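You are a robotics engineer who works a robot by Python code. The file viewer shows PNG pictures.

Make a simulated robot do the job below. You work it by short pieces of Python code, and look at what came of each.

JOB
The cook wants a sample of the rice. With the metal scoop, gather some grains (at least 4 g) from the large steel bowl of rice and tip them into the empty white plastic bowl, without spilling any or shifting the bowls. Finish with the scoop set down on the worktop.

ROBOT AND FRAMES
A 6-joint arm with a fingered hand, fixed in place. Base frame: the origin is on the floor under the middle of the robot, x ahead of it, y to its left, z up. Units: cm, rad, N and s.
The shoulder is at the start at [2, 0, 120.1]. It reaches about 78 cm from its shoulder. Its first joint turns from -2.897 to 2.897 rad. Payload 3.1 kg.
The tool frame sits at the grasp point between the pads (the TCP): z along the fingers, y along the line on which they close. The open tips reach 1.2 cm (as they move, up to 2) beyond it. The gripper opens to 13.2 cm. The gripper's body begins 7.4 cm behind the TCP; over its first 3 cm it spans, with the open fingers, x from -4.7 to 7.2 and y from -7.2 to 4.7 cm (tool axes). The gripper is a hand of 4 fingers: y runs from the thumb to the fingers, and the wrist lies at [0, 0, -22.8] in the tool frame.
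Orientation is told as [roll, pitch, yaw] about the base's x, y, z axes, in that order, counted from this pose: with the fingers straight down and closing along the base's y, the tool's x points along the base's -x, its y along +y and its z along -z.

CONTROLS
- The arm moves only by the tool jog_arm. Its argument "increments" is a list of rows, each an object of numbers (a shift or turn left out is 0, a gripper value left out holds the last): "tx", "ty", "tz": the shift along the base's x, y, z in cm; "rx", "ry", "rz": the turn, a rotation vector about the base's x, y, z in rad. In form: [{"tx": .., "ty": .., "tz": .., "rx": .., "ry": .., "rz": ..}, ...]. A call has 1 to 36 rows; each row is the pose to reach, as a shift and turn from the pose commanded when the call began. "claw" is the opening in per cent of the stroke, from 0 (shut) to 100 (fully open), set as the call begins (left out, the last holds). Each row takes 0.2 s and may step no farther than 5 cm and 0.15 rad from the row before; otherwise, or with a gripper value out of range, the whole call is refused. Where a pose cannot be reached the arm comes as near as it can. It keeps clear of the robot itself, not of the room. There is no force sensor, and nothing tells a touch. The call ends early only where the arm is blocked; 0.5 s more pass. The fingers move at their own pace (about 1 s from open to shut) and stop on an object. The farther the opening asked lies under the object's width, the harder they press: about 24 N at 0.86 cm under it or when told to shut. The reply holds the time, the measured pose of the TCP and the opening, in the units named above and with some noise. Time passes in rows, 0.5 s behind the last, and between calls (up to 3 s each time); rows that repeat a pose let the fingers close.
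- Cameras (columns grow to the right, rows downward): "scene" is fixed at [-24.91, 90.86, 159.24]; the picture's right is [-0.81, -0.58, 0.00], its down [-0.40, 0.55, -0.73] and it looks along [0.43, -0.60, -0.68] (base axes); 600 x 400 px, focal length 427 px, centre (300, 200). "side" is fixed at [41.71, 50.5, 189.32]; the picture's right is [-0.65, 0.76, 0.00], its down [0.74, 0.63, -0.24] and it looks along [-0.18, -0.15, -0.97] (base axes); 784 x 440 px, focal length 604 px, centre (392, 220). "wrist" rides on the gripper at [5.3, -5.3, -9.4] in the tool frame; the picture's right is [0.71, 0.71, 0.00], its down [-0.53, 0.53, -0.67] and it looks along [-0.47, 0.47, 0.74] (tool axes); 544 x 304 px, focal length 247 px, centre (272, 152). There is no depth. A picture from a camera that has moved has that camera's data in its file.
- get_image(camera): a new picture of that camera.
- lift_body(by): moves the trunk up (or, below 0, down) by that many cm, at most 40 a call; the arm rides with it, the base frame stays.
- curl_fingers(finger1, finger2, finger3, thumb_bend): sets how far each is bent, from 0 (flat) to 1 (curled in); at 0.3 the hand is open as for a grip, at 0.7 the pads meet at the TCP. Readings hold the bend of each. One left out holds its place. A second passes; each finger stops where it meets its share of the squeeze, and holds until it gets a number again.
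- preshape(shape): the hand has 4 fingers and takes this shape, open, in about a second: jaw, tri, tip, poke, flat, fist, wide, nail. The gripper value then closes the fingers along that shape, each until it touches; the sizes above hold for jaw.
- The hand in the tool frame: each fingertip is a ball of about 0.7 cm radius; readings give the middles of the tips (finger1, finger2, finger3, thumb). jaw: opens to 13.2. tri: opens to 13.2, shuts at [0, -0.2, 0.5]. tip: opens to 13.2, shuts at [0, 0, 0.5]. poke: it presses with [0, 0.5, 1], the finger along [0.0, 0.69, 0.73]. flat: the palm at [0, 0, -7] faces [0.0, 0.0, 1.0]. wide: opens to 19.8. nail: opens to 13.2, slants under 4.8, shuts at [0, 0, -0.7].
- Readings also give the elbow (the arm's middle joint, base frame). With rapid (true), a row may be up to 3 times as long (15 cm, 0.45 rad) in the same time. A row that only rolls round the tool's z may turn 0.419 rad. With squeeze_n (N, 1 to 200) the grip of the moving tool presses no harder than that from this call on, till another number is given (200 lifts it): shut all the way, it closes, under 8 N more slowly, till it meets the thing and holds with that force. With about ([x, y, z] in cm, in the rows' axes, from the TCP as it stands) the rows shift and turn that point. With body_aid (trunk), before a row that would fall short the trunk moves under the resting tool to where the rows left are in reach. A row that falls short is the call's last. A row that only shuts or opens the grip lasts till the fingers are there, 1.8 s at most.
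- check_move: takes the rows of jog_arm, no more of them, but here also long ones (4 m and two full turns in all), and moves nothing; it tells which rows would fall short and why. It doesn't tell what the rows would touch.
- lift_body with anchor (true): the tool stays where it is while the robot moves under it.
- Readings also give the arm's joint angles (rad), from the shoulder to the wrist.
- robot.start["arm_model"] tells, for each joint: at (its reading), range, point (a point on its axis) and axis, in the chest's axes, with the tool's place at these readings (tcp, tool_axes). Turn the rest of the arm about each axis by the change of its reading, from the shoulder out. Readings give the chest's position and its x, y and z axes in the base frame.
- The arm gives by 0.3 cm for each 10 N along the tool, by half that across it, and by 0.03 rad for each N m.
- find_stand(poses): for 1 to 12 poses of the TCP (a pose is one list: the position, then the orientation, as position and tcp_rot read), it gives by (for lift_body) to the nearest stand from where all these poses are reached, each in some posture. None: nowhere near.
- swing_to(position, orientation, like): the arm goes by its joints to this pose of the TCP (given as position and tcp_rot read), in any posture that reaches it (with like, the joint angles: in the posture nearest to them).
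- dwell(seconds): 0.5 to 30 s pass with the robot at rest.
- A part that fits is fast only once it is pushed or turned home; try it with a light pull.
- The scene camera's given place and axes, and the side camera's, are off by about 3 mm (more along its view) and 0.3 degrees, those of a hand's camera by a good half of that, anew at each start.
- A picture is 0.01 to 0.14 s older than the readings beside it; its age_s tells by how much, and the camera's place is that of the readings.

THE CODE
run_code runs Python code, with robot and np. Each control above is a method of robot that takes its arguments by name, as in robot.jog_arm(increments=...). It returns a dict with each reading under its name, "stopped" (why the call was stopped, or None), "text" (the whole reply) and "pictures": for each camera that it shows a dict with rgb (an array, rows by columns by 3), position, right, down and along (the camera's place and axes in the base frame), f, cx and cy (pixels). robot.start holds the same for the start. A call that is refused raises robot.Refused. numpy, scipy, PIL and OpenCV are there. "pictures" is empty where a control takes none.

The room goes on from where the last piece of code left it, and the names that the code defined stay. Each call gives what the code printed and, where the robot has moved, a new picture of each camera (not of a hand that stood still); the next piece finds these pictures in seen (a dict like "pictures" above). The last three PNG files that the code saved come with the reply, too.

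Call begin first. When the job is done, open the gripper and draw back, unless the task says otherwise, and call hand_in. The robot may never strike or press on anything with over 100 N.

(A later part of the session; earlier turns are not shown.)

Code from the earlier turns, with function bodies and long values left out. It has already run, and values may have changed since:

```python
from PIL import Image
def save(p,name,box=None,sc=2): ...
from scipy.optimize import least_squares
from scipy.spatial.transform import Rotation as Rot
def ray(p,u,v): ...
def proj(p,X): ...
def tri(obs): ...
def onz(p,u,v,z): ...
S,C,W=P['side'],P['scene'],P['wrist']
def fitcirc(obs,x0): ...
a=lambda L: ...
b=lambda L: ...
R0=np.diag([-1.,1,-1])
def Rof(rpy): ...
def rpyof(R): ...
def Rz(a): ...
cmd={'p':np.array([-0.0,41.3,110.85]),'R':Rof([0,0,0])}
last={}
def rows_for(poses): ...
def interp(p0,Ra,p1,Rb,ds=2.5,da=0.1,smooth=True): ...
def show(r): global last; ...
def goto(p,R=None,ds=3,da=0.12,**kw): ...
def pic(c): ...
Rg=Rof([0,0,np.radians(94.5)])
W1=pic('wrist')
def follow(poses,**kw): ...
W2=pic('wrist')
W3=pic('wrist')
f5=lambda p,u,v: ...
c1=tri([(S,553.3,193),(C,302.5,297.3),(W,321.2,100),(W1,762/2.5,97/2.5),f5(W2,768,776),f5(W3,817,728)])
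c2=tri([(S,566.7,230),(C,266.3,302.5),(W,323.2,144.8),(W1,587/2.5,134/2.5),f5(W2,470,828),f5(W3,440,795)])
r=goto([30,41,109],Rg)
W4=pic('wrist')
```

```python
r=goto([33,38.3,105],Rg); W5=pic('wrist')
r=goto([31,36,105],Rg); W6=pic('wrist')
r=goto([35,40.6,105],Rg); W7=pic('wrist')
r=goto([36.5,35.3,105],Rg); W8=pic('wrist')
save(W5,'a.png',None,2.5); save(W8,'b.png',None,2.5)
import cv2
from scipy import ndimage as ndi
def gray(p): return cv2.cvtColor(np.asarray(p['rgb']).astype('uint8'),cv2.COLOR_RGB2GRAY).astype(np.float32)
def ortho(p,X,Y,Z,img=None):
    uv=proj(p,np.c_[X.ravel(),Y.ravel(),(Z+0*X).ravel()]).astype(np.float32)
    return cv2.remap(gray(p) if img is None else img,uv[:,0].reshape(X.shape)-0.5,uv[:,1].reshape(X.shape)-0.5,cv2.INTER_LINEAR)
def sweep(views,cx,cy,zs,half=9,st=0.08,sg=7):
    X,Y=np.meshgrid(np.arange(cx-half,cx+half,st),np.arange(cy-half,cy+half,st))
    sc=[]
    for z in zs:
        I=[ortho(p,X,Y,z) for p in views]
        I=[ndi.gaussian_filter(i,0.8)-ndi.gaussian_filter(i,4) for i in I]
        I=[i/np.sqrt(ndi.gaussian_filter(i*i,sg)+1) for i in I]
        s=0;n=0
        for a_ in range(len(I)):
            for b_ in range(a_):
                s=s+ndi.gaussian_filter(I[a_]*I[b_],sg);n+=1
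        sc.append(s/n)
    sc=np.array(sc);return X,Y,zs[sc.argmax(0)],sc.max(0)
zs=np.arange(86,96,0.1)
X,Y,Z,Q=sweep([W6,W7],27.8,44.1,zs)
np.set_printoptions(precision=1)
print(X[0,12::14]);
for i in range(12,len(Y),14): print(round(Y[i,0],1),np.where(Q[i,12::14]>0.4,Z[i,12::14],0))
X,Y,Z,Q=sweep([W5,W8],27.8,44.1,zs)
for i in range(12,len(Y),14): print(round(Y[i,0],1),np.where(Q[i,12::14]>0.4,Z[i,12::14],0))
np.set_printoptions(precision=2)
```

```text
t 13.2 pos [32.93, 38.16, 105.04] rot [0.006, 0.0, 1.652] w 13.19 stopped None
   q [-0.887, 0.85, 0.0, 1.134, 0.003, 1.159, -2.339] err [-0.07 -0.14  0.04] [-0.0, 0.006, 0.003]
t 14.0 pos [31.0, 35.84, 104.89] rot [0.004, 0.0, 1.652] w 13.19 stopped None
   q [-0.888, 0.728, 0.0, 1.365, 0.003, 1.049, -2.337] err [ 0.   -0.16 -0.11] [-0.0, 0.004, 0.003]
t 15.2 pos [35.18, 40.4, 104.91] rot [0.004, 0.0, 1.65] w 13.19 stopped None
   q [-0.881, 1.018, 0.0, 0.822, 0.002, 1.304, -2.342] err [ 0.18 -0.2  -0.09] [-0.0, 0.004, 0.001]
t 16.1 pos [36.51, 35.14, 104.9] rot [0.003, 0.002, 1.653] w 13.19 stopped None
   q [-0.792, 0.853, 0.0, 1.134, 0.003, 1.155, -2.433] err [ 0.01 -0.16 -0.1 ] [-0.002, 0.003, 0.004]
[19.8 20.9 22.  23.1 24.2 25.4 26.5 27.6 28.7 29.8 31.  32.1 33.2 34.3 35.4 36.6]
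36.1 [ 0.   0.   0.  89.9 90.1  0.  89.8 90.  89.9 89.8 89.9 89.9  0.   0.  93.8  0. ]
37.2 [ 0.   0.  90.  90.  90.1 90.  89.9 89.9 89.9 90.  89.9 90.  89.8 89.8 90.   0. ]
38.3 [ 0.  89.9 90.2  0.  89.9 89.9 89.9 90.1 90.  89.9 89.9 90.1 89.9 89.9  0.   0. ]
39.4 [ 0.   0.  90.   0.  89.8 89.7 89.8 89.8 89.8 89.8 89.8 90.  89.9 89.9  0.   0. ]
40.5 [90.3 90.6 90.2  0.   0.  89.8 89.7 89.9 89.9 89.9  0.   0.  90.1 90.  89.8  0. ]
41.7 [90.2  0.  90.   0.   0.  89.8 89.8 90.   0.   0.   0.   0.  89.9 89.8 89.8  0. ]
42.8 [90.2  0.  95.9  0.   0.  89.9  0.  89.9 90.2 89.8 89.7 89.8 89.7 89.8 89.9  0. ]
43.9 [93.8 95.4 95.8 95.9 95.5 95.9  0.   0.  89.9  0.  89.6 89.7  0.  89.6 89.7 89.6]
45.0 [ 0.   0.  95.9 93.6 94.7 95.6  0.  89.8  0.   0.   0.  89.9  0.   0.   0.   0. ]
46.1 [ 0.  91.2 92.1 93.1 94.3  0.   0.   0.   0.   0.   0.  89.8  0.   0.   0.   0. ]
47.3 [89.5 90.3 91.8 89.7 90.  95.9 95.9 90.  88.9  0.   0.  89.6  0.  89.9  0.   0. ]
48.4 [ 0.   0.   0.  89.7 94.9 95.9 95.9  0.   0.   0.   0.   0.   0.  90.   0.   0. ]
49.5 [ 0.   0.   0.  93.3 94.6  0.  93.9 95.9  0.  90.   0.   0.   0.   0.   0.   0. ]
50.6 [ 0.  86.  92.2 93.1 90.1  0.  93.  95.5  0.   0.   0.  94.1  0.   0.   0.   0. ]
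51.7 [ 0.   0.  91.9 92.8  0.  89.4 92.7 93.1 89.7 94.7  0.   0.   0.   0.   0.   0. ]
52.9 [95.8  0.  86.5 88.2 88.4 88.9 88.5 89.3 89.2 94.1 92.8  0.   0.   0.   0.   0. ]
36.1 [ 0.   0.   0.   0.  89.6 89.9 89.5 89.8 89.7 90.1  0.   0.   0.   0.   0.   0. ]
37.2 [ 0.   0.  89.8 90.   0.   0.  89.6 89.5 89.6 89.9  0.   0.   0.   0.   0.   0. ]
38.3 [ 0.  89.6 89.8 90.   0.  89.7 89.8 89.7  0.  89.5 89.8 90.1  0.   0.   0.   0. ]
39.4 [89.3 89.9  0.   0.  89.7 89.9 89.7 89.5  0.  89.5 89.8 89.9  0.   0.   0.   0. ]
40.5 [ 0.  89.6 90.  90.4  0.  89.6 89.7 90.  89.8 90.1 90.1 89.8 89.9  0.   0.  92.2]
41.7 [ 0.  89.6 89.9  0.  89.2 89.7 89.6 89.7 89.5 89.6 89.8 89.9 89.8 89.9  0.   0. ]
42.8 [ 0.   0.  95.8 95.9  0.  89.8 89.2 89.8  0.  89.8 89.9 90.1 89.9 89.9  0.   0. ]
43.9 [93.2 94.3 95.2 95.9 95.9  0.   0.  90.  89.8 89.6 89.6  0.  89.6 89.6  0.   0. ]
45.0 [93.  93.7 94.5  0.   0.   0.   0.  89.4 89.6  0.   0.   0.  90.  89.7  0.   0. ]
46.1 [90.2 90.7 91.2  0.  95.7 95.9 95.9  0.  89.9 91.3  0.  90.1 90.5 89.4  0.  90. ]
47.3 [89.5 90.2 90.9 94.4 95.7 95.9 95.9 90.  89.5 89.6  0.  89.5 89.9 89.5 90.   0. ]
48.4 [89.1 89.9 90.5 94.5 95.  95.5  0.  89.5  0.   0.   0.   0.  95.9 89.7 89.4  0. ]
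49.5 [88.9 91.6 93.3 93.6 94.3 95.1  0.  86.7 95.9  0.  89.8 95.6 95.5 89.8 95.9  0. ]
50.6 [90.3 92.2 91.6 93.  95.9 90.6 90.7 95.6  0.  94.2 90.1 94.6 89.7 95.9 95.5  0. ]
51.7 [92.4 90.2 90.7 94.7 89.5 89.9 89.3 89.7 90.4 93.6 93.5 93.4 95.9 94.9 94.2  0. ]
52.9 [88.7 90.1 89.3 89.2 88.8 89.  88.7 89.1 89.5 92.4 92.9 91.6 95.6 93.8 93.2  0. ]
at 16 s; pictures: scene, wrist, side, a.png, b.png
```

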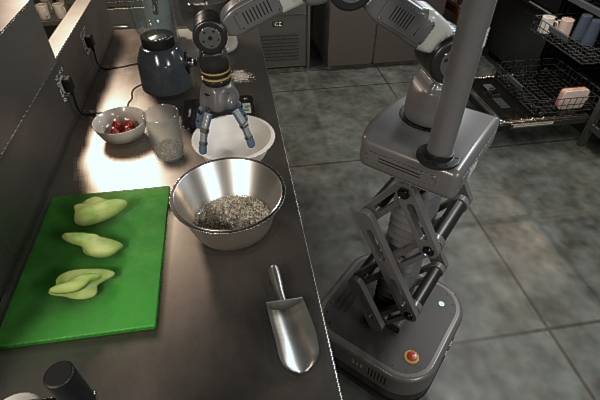

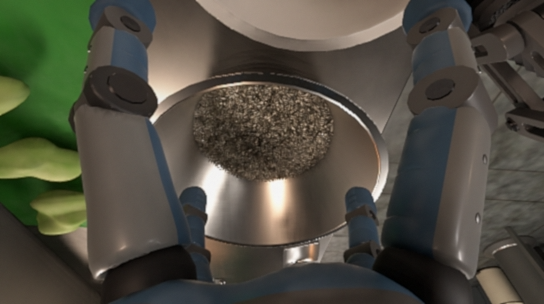

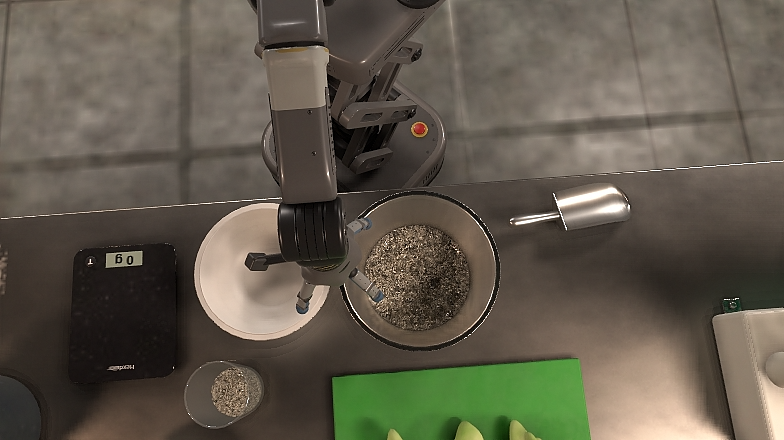

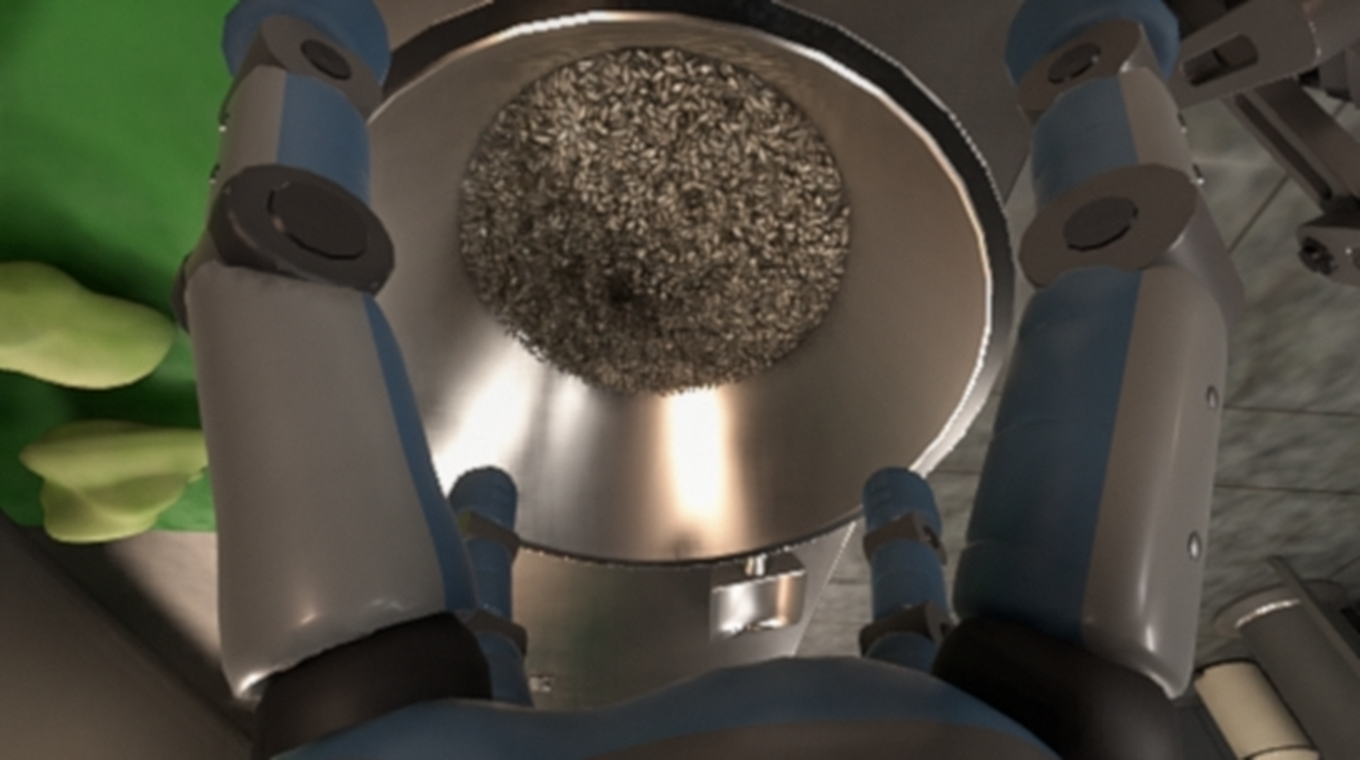

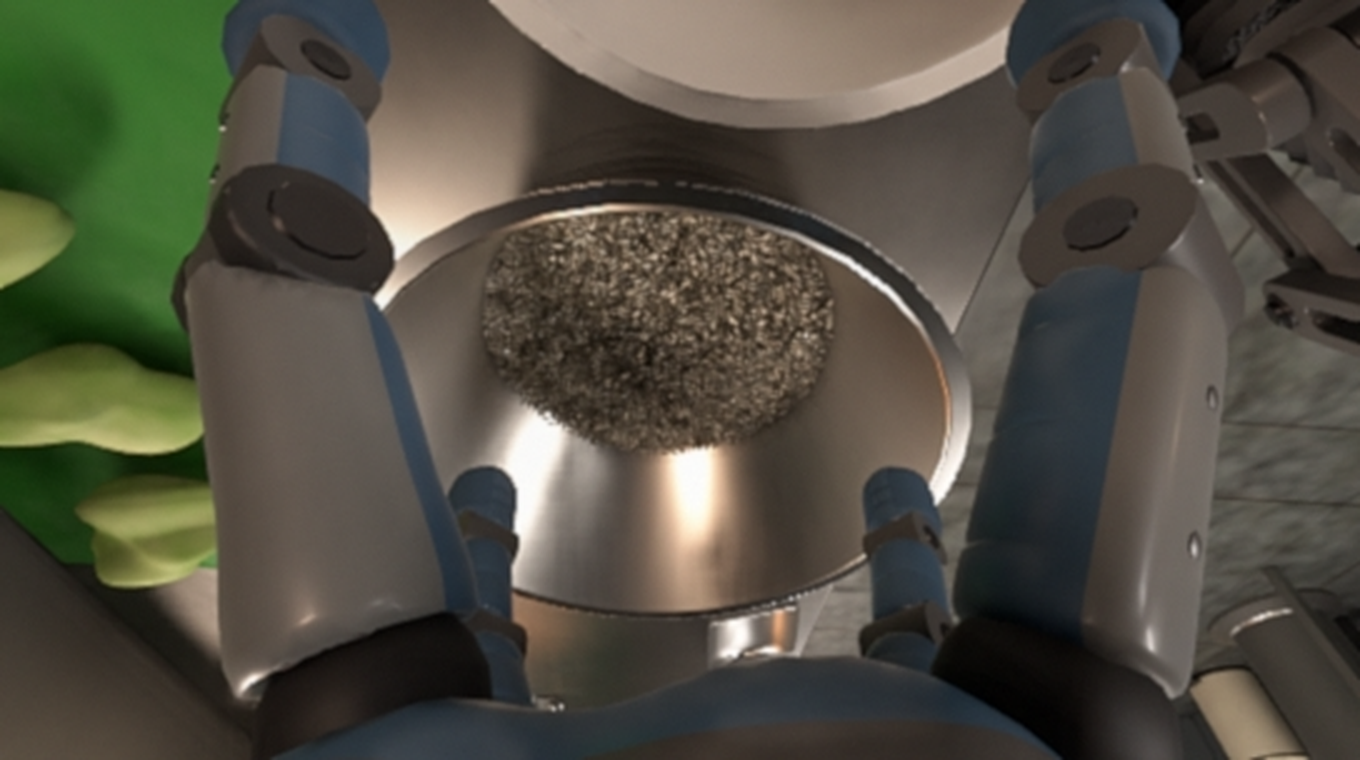

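```python
# counter edge line
E=[(S,[(180+0/3,150+165/3),(180+1440/3,150+60/3)]),(C,[(150+768/4,100+1195/4),(150+515/4,100+95/4)]),(W,[(500/2.5,164/2.5),(950/2.5,166/2.5)]),(W1,[(846/2.5,0),(760/2.5,620/2.5)]),(W2,[(150+1103/5,0),(150+800/5,1000/5)]),(W3,[(150+1190/5,0),(150+815/5,1095/5)])]
def r_(x):
    n=np.array([np.cos(x[0]),np.sin(x[0])]);return [onz(p,u,v,x[2])[:2]@n-x[1] for p,L in E for u,v in L]
o=least_squares(r_,[0.785,36,88]);print('edge',np.degrees(o.x[0]),o.x,o.fun)
k=lambda L:[(u/2.5,v/2.5) for u,v in L]
k5=lambda L:[(150+u/5,v/5) for u,v in L]
print('steel outer',fitcirc([(W8,k([(640,180),(972,410),(670,617),(440,230),(870,235)])),(W5,k([(1018,290),(660,569),(945,450)])),(W4,k([(670,455),(1015,130),(920,355)])),(W2,k5([(160,428),(600,288),(750,182),(315,403)])),(S,a([(475,365),(963,365),(715,122),(715,603)]))],[27,44,98,12]))
print('steel inner',fitcirc([(W8,k([(640,207),(945,410),(670,608),(860,258)])),(W5,k([(988,290),(660,559),(640,15)])),(W4,k([(670,446),(990,130)])),(W2,k5([(140,372),(555,240),(695,140),(285,355)])),(S,a([(491,365),(947,365),(715,137),(715,588)]))],[27,44,98,12]))
print('rice',fitcirc([(W8,k([(482,310),(835,310),(670,452)])),(W5,k([(460,215),(850,215),(655,47),(660,393)])),(W4,k([(468,95),(853,100),(660,294)])),(S,a([(552,385),(870,385),(710,224),(710,542)])),(C,b([(340,381)]))],[27,44,90,8]))
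print('white',fitcirc([(W8,k([(780,128),(600,88),(960,90),(490,3)])),(S,a([(43,370),(456,355),(255,158),(245,572)])),(C,b([(166,165),(502,145),(340,57)]))],[43,25,95,10]))
# outer base of the steel bowl in scene and wrist start
for z in (87.3,87.6,87.9):
    print(z,[round(float(np.hypot(*(onz(p,u,v,z)[:2]-[27.7,44.0]))),2) for p,u,v in [(C,150+310/4,100+601/4),(C,150+230/4,100+582/4),(C,150+420/4,100+574/4),(W,430/2.5,289/2.5),(W,520/2.5,340/2.5)]])
save(C,'a.png',(160,140,340,390),5)
```

```text
edge 45.04949706943786 [ 0.79 35.02 88.11] [ 0.21  0.29  0.16 -0.11 -0.09  0.04 -0.05 -0.11 -0.08 -0.02 -0.14 -0.11]
steel outer (array([27.93, 43.83, 98.06, 12.42]), array([-0.01,  0.19, -0.04, -0.13,  0.3 ,  0.12,  0.03, -0.1 ,  0.04, -0.02,  0.33, -0.17, -0.1 , -0.05, -0.18, -0.31,  0.28, -0.32,  0.14]))
steel inner (array([27.95, 43.93, 97.91, 11.69]), array([-0.09,  0.1 , -0.07,  0.36,  0.1 ,  0.04, -0.01,  0.21,  0.08, -0.17, -0.07,  0.  , -0.09, -0.32,  0.16, -0.29,  0.06]))
rice (array([27.71, 43.96, 88.81,  8.98]), array([-0.08,  0.24,  0.2 ,  0.02,  0.1 , -0.02, -0.03,  0.03,  0.08, -0.15, -0.12, -0.08, -0.29,  0.17, -0.07]))
white (array([43.43, 25.44, 95.6 , 10.86]), array([-0.06,  0.02,  0.23, -0.08, -0.08, -0.12, -0.27,  0.32, -0.21,  0.2 ,  0.05]))
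87.3 [7.41, 7.86, 7.69, 7.59, 7.64]
87.6 [7.66, 8.01, 7.9, 7.82, 7.83]
87.9 [7.91, 8.17, 8.12, 8.05, 8.03]
at 16 s; pictures: a.png
```

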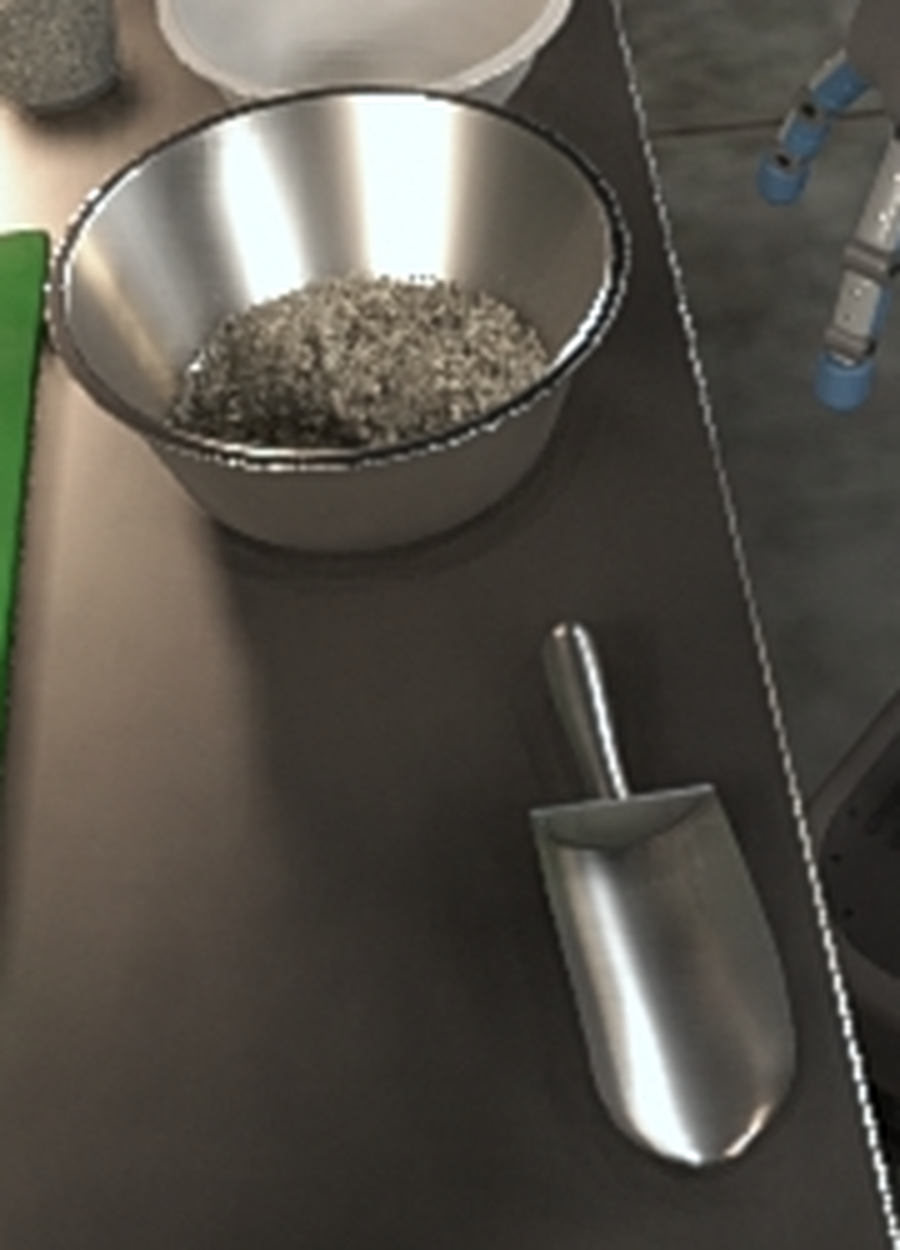

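```python
r=goto([25,42,108],Rg)
r=goto([6,50,105],Rg)
ims=[]
for c in (50,25,12):
    r=robot.jog_arm(increments=[{'tx':0}]*4,claw=c)
    print(c,r['grip_width'],r['bend'],r['fingertips'])
    pc=pic('scene');pw=pic('wrist')
    ims.append((pc,pw))
A=Image.new('RGB',(1500,600))
for i,(pc,pw) in enumerate(ims):
    A.paste(Image.fromarray(pc['rgb']).crop((240,160,340,280)).resize((500,600),Image.LANCZOS),(500*i,0))
A.save('a.png')
save(ims[1][1],'b.png',None,2.5);save(ims[2][1],'c.png',None,2.5)
```

```text
t 17.8 pos [24.87, 41.63, 108.11] rot [0.002, 0.003, 1.652] w 13.19 stopped None
   q [-1.066, 0.74, 0.0, 1.218, 0.002, 1.183, -2.157] err [-0.13 -0.37  0.11] [-0.003, 0.002, 0.003]
t 20.5 pos [5.96, 49.67, 105.08] rot [0.004, 0.001, 1.654] w 13.19 stopped None
   q [-1.489, 0.876, 0.0, 1.082, 0.002, 1.182, -1.735] err [-0.04 -0.33  0.08] [-0.001, 0.004, 0.005]
50 6.58 [0.5, 0.5, 0.5, 0.5] [[4.05, -0.05, 0.64], [-0.06, 4.0, 0.62], [-4.02, -0.03, 0.67], [0.01, -4.03, 0.48]]
25 3.22 [0.6, 0.6, 0.6, 0.61] [[2.24, -0.02, 0.48], [0.02, 2.3, 0.49], [-2.31, 0.0, 0.49], [-0.02, -2.27, 0.52]]
12 1.49 [0.66, 0.66, 0.66, 0.65] [[1.3, -0.05, 0.58], [0.02, 1.28, 0.53], [-1.4, -0.01, 0.51], [-0.01, -1.38, 0.51]]
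at 26 s; pictures: scene, wrist, side, a.png, b.png, c.png
```

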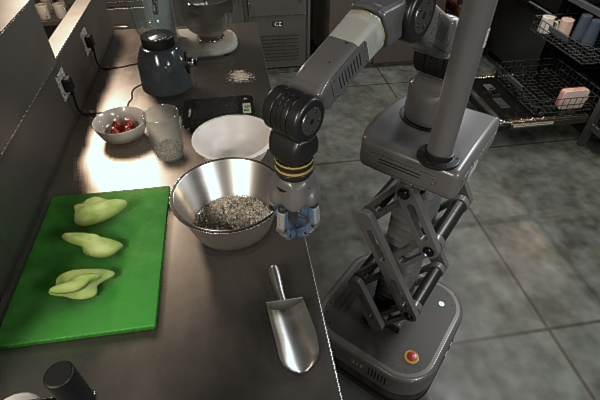

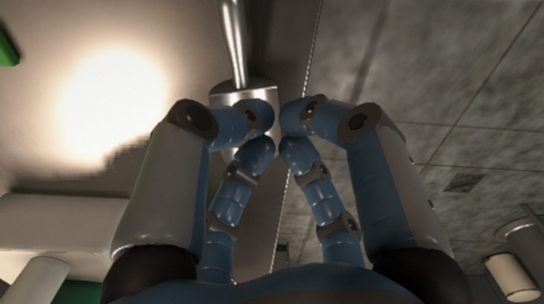

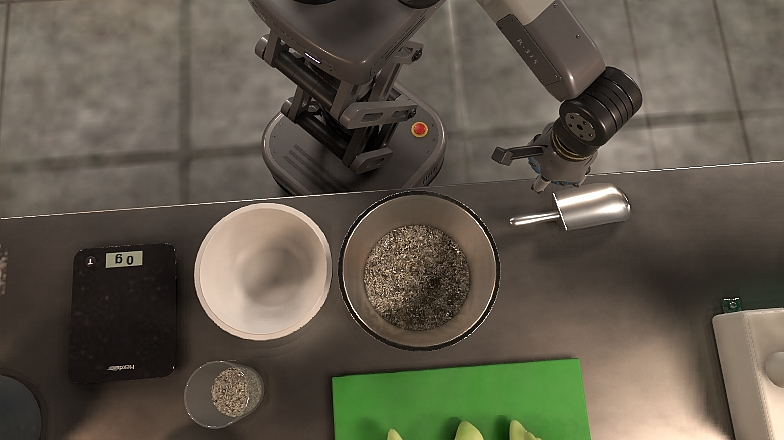

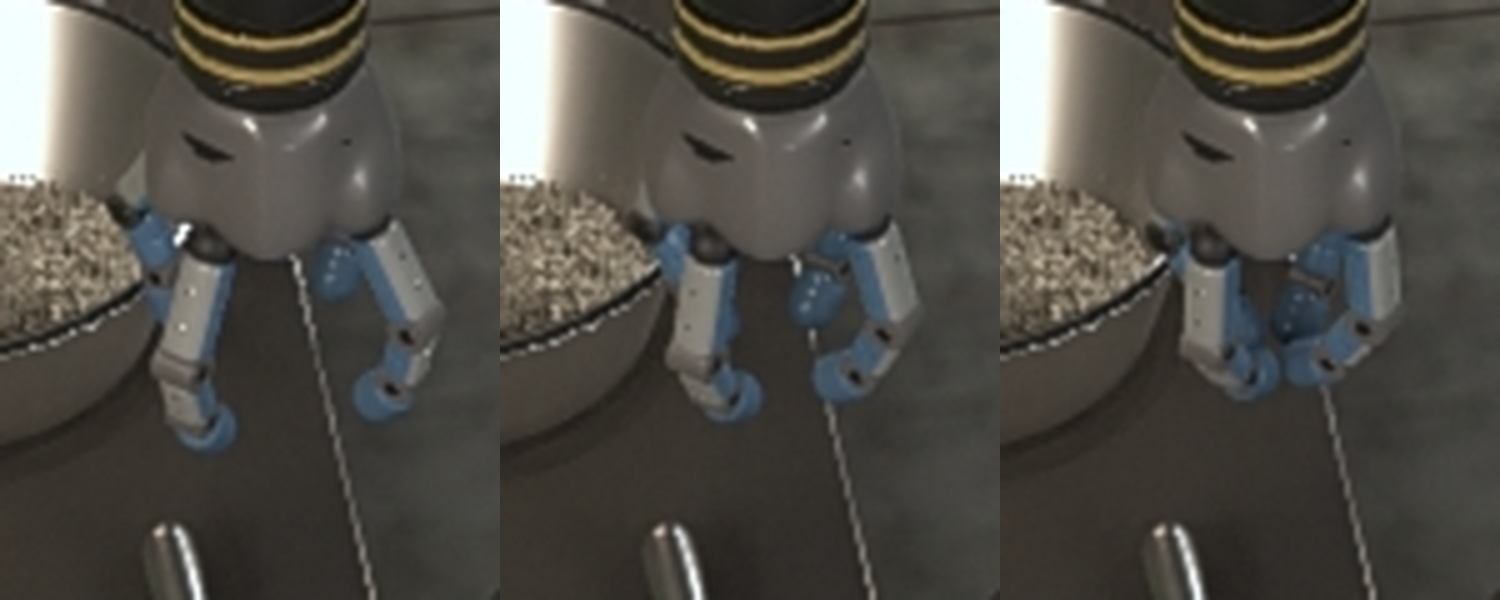

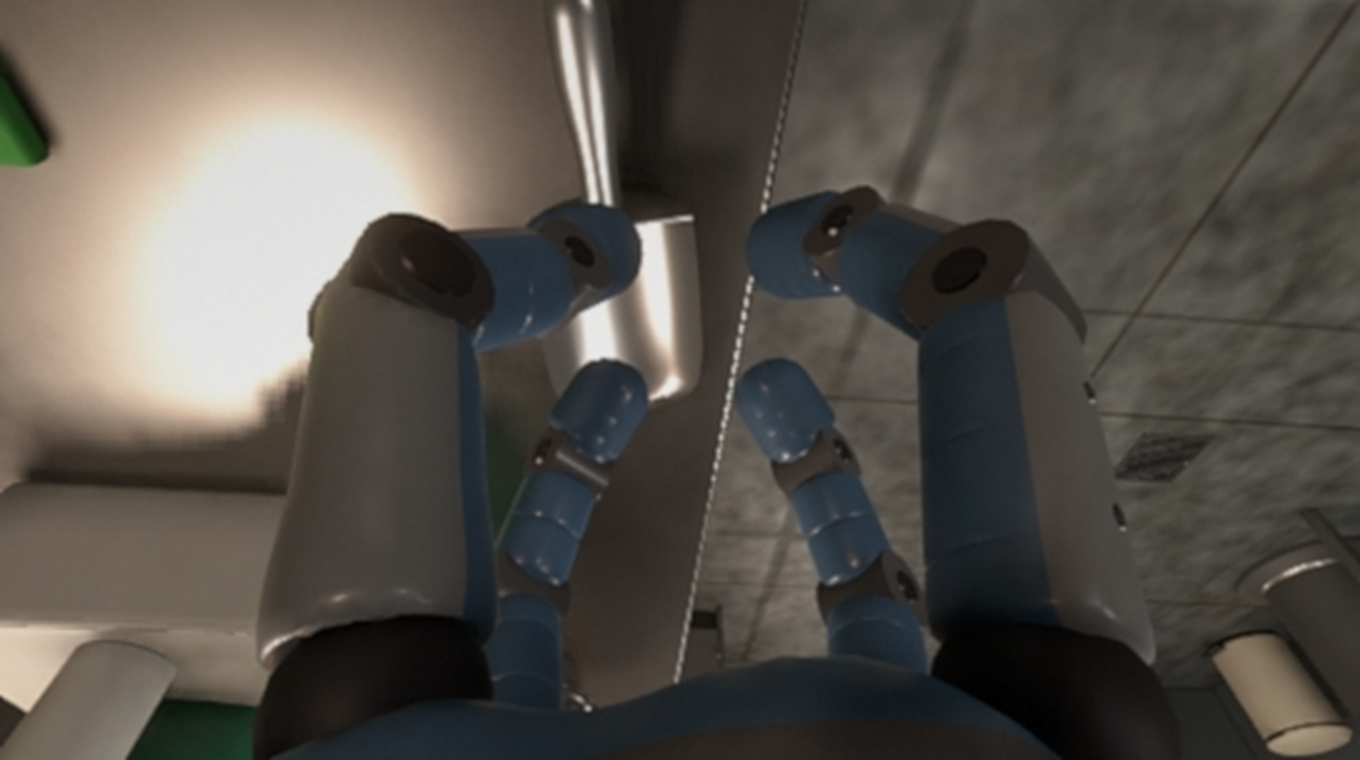

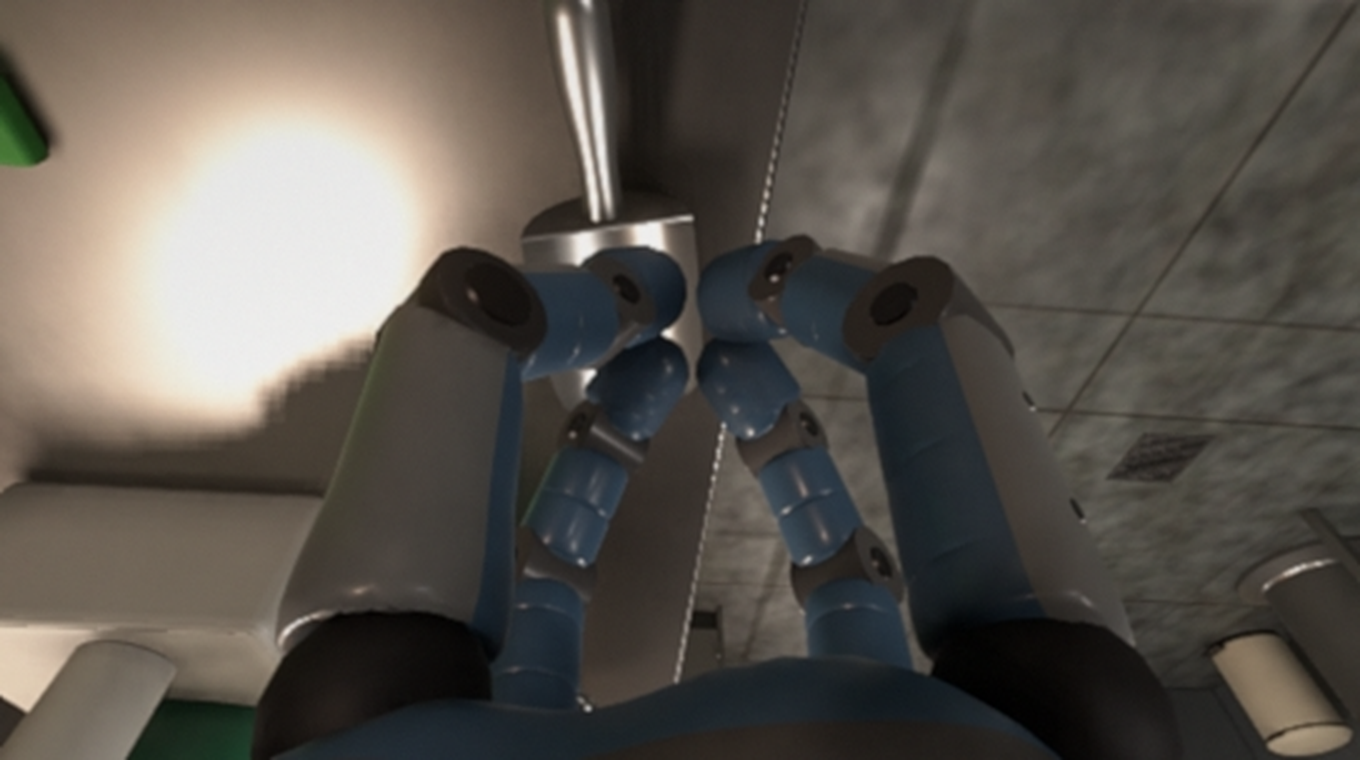

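```python
Rt=Rof(last['tcp_rot']); r=robot.get_image(camera='wrist'); pw=r['pictures']['wrist']; print(r['text'])
Rt=Rof(r['tcp_rot']) if 'tcp_rot' in r else Rt; pt=np.array(r['position']) if 'position' in r else np.array(last['position'])
np.set_printoptions(precision=3)
print(Rt.T@(pw['position']-pt),Rt.T@pw['right'],Rt.T@pw['down'],Rt.T@pw['along'])
camT=dict(position=np.array([5.33,-5.33,-9.4]),right=np.array([.7071,.7071,0]),down=np.array([-.5261,.5261,-.6682]),along=np.array([-.4725,.4725,.744]),f=246.7,cx=272.,cy=152.)
def sph_outline(p,Xc,rad,n=60):
    v=Xc-p['position'];D=np.linalg.norm(v);v=v/D
    e1=np.cross(v,[0.3,0.2,1.1]);e1/=np.linalg.norm(e1);e2=np.cross(v,e1)
    t=np.linspace(0,2*np.pi,n);al=np.arcsin(rad/D)
    return proj(p,p['position']+np.cos(al)*v+np.sin(al)*(np.outer(np.cos(t),e1)+np.outer(np.sin(t),e2)))
def overlay(p,curves,name,box=None,sc=3,gamma=1.0,dots=True):
    im=Image.fromarray((255*(np.asarray(p['rgb'])/255.)**gamma).astype('uint8'))
    if box is None: box=(0,0,im.width,im.height)
    im=im.crop(box);im=np.array(im.resize((int(im.width*sc),int(im.height*sc)),Image.BICUBIC))
    for cv in curves:
        for u,v in cv: cv2.circle(im,(int((u-box[0])*sc),int((v-box[1])*sc)),1,(255,0,0),-1)
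    Image.fromarray(im).save(name)
tips=lambda r_:[np.array(t) for t in ([r_,0,.52],[0,r_,.52],[-r_,0,.52],[0,-r_,.52])]
overlay(ims[1][1],[sph_outline(camT,t,0.8) for t in tips(2.28)],'a.png',(200,65,360,195),8,0.6)
overlay(ims[0][1],[sph_outline(camT,t,0.8) for t in tips(4.02)],'b.png',(150,35,400,200),6,0.6)
overlay(W3,[sph_outline(camT,t,0.8) for t in tips(7.25)],'c.png',(70,0,490,220),3.6,0.6)
```

```text
taken
[ 5.306 -5.241 -9.306] [0.706 0.709 0.003] [-0.527  0.527 -0.667] [-0.474  0.47   0.745]
at 26 s; pictures: a.png, b.png, c.png
```

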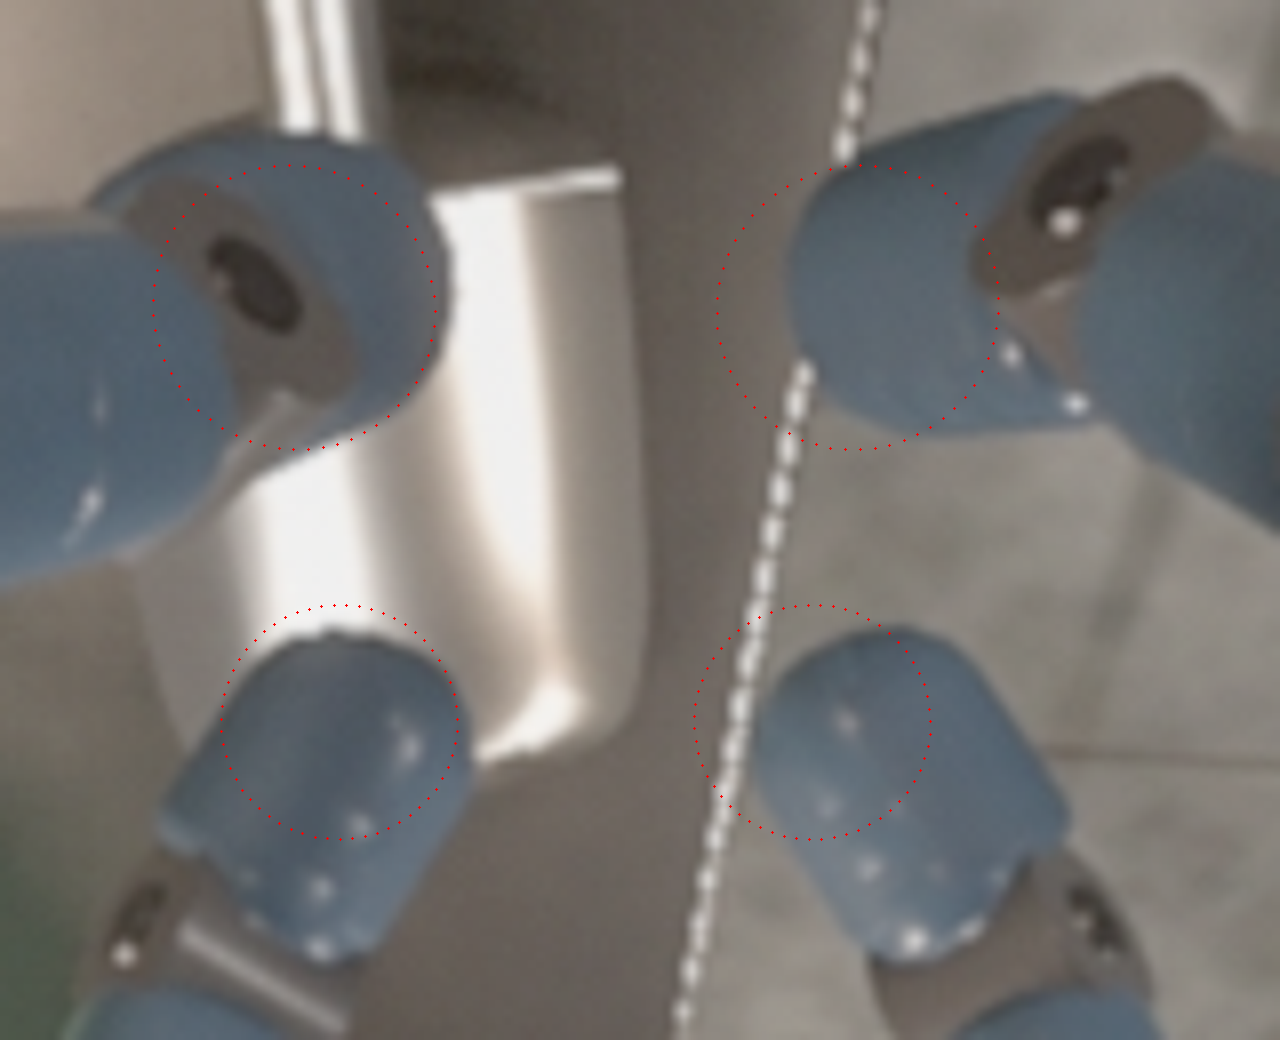

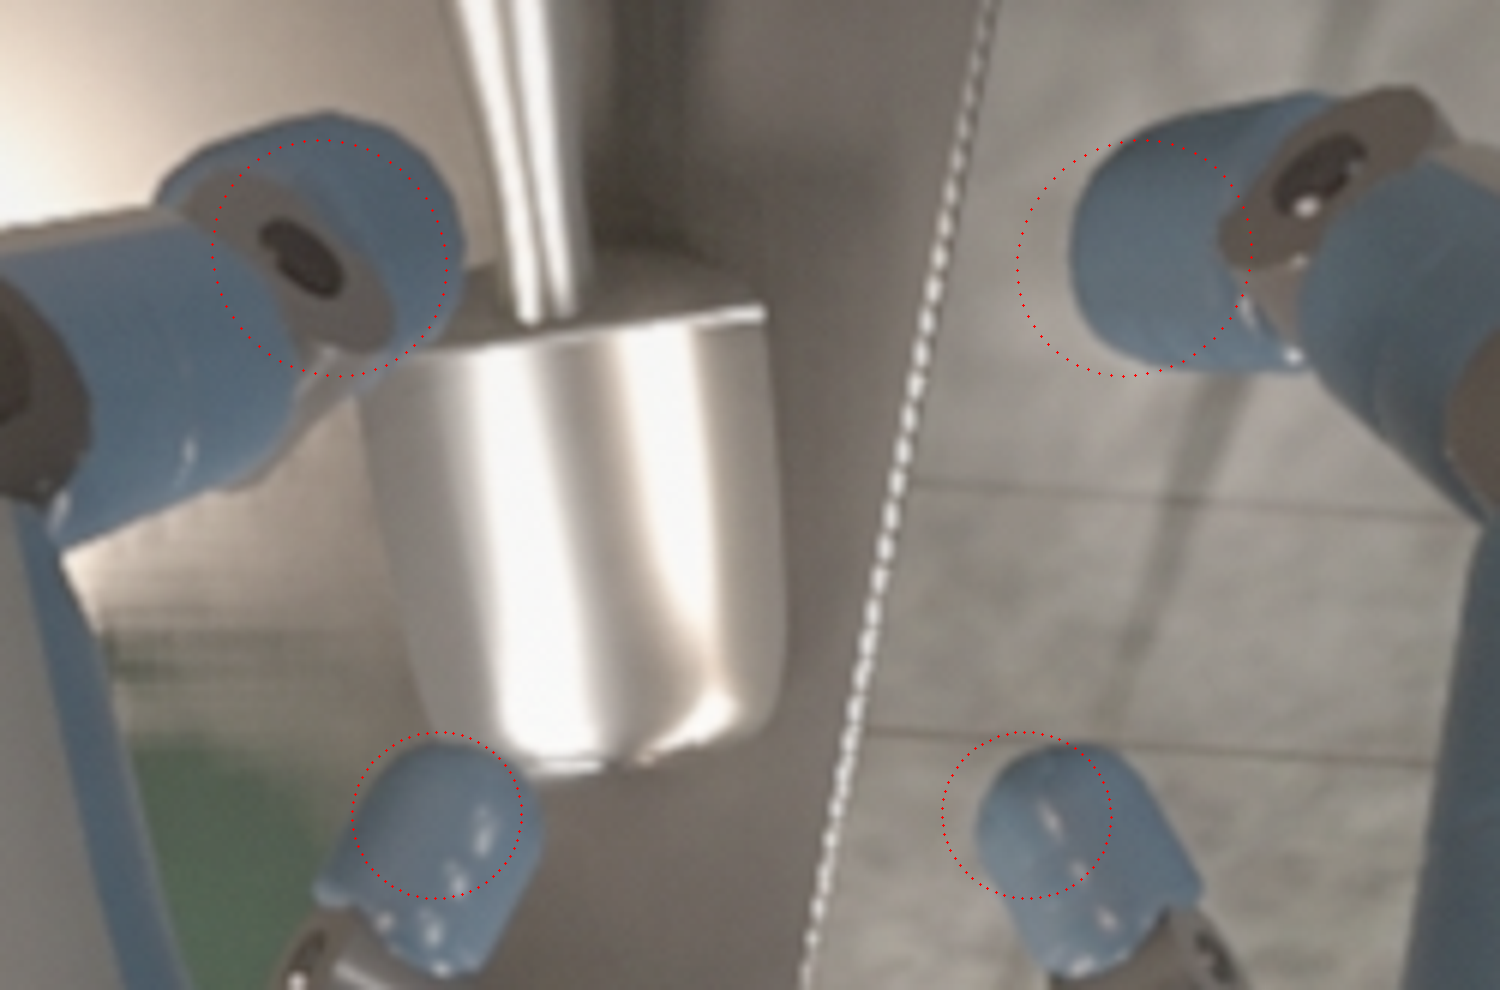

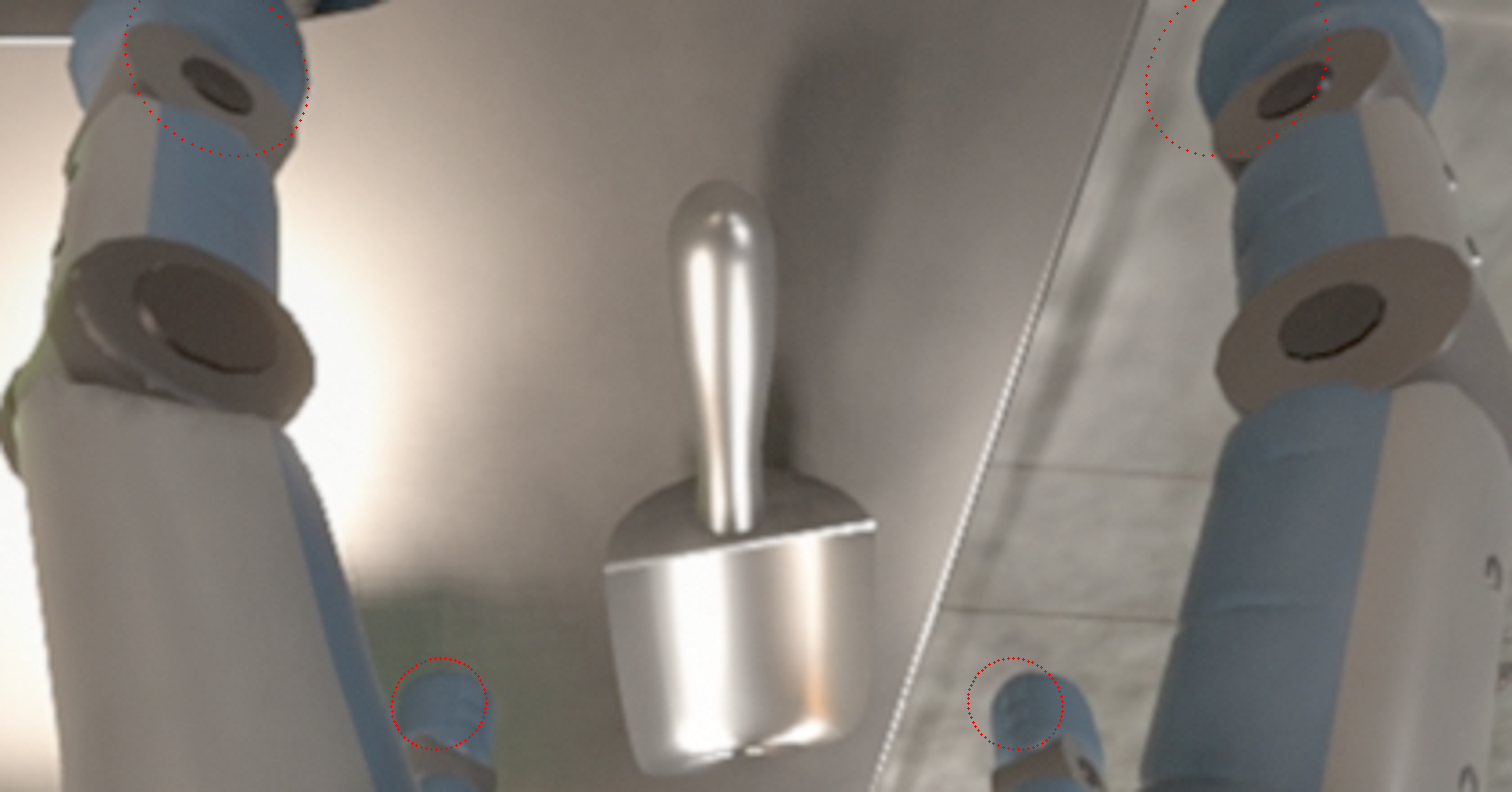

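```python
np.set_printoptions(precision=2)
def fix(p):
    if not p.get('fixed'):
        p['position']=np.array(p['position'])-0.265*np.array(p['right']); p['fixed']=True
    return p
for p in [W,W1,W2,W3,W4,W5,W6,W7,W8]+[i[1] for i in ims]: fix(p)
def pic(c):
    p=robot.get_image(camera=c)['pictures'][c]
    return fix(p) if c=='wrist' else p
r=goto([-2,46,103],Rof([0,0,0.12]),claw=100)
r=goto([-1,47,96.5],Rof([0,0,0.12])); robot.dwell(seconds=0.5); W9=pic('wrist')
r=goto([2,48,97],Rof([0,0,0.12])); robot.dwell(seconds=0.5); W10=pic('wrist')
overlay(W9,[],'a.png',(140,80,420,230),5,0.7);overlay(W10,[],'b.png',(140,80,420,230),5,0.7)
```

```text
t 30.2 pos [-1.42, 46.12, 103.23] rot [0.003, -0.001, 0.227] w 13.18 stopped None
   q [-1.648, 0.757, 0.0, 1.379, -0.003, 1.002, -0.148] err [0.58 0.12 0.23] [0.003, -0.0, 0.107]
time_s: 30.2
position: [-1.42, 46.12, 103.23]
tcp_rot: [0.003, -0.001, 0.227]
grip_width: 13.18
shape: jaw
bend: [0.3, 0.3, 0.3, 0.3]
fingertips: [[7.33, 0.04, 0.56], [0.01, 7.35, 0.51], [-7.36, 0.01, 0.55], [-0.03, -7.27, 0.54]]
joint angles: [-1.648, 0.757, 0.0, 1.379, -0.003, 1.002, -0.148]
elbow: [0.42, 21.06, 137.79]
out of reach, approached as far as the arm can: row 18 (row 18: the arm would meet the robot's body; short by 0.3 cm and 0.052 rad)
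joints allow a turn about the tool's z of: [3.142, -2.793]
trunk travel left (down, up): [-32.5, 6.1]
chest position: [-0.02, 0.3, 120.18]
chest axes: [[1.0, 0.0, 0.0], [0.0, 1.0, -0.002], [0.0, 0.002, 1.0]]
t 31.4 pos [-1.11, 46.76, 96.38] rot [-0.007, 0.002, 0.115] w 13.18 stopped None
   q [-1.635, 0.918, 0.0, 1.351, 0.002, 0.874, -0.052] err [-0.11 -0.24 -0.12] [-0.007, 0.001, -0.005]
t 32.7 pos [1.87, 47.72, 97.08] rot [-0.007, 0.004, 0.117] w 13.18 stopped None
   q [-1.574, 0.934, 0.0, 1.293, 0.002, 0.918, -0.117] err [-0.13 -0.28  0.08] [-0.007, 0.003, -0.003]
at 33 s; pictures: scene, wrist, side, a.png, b.png
```

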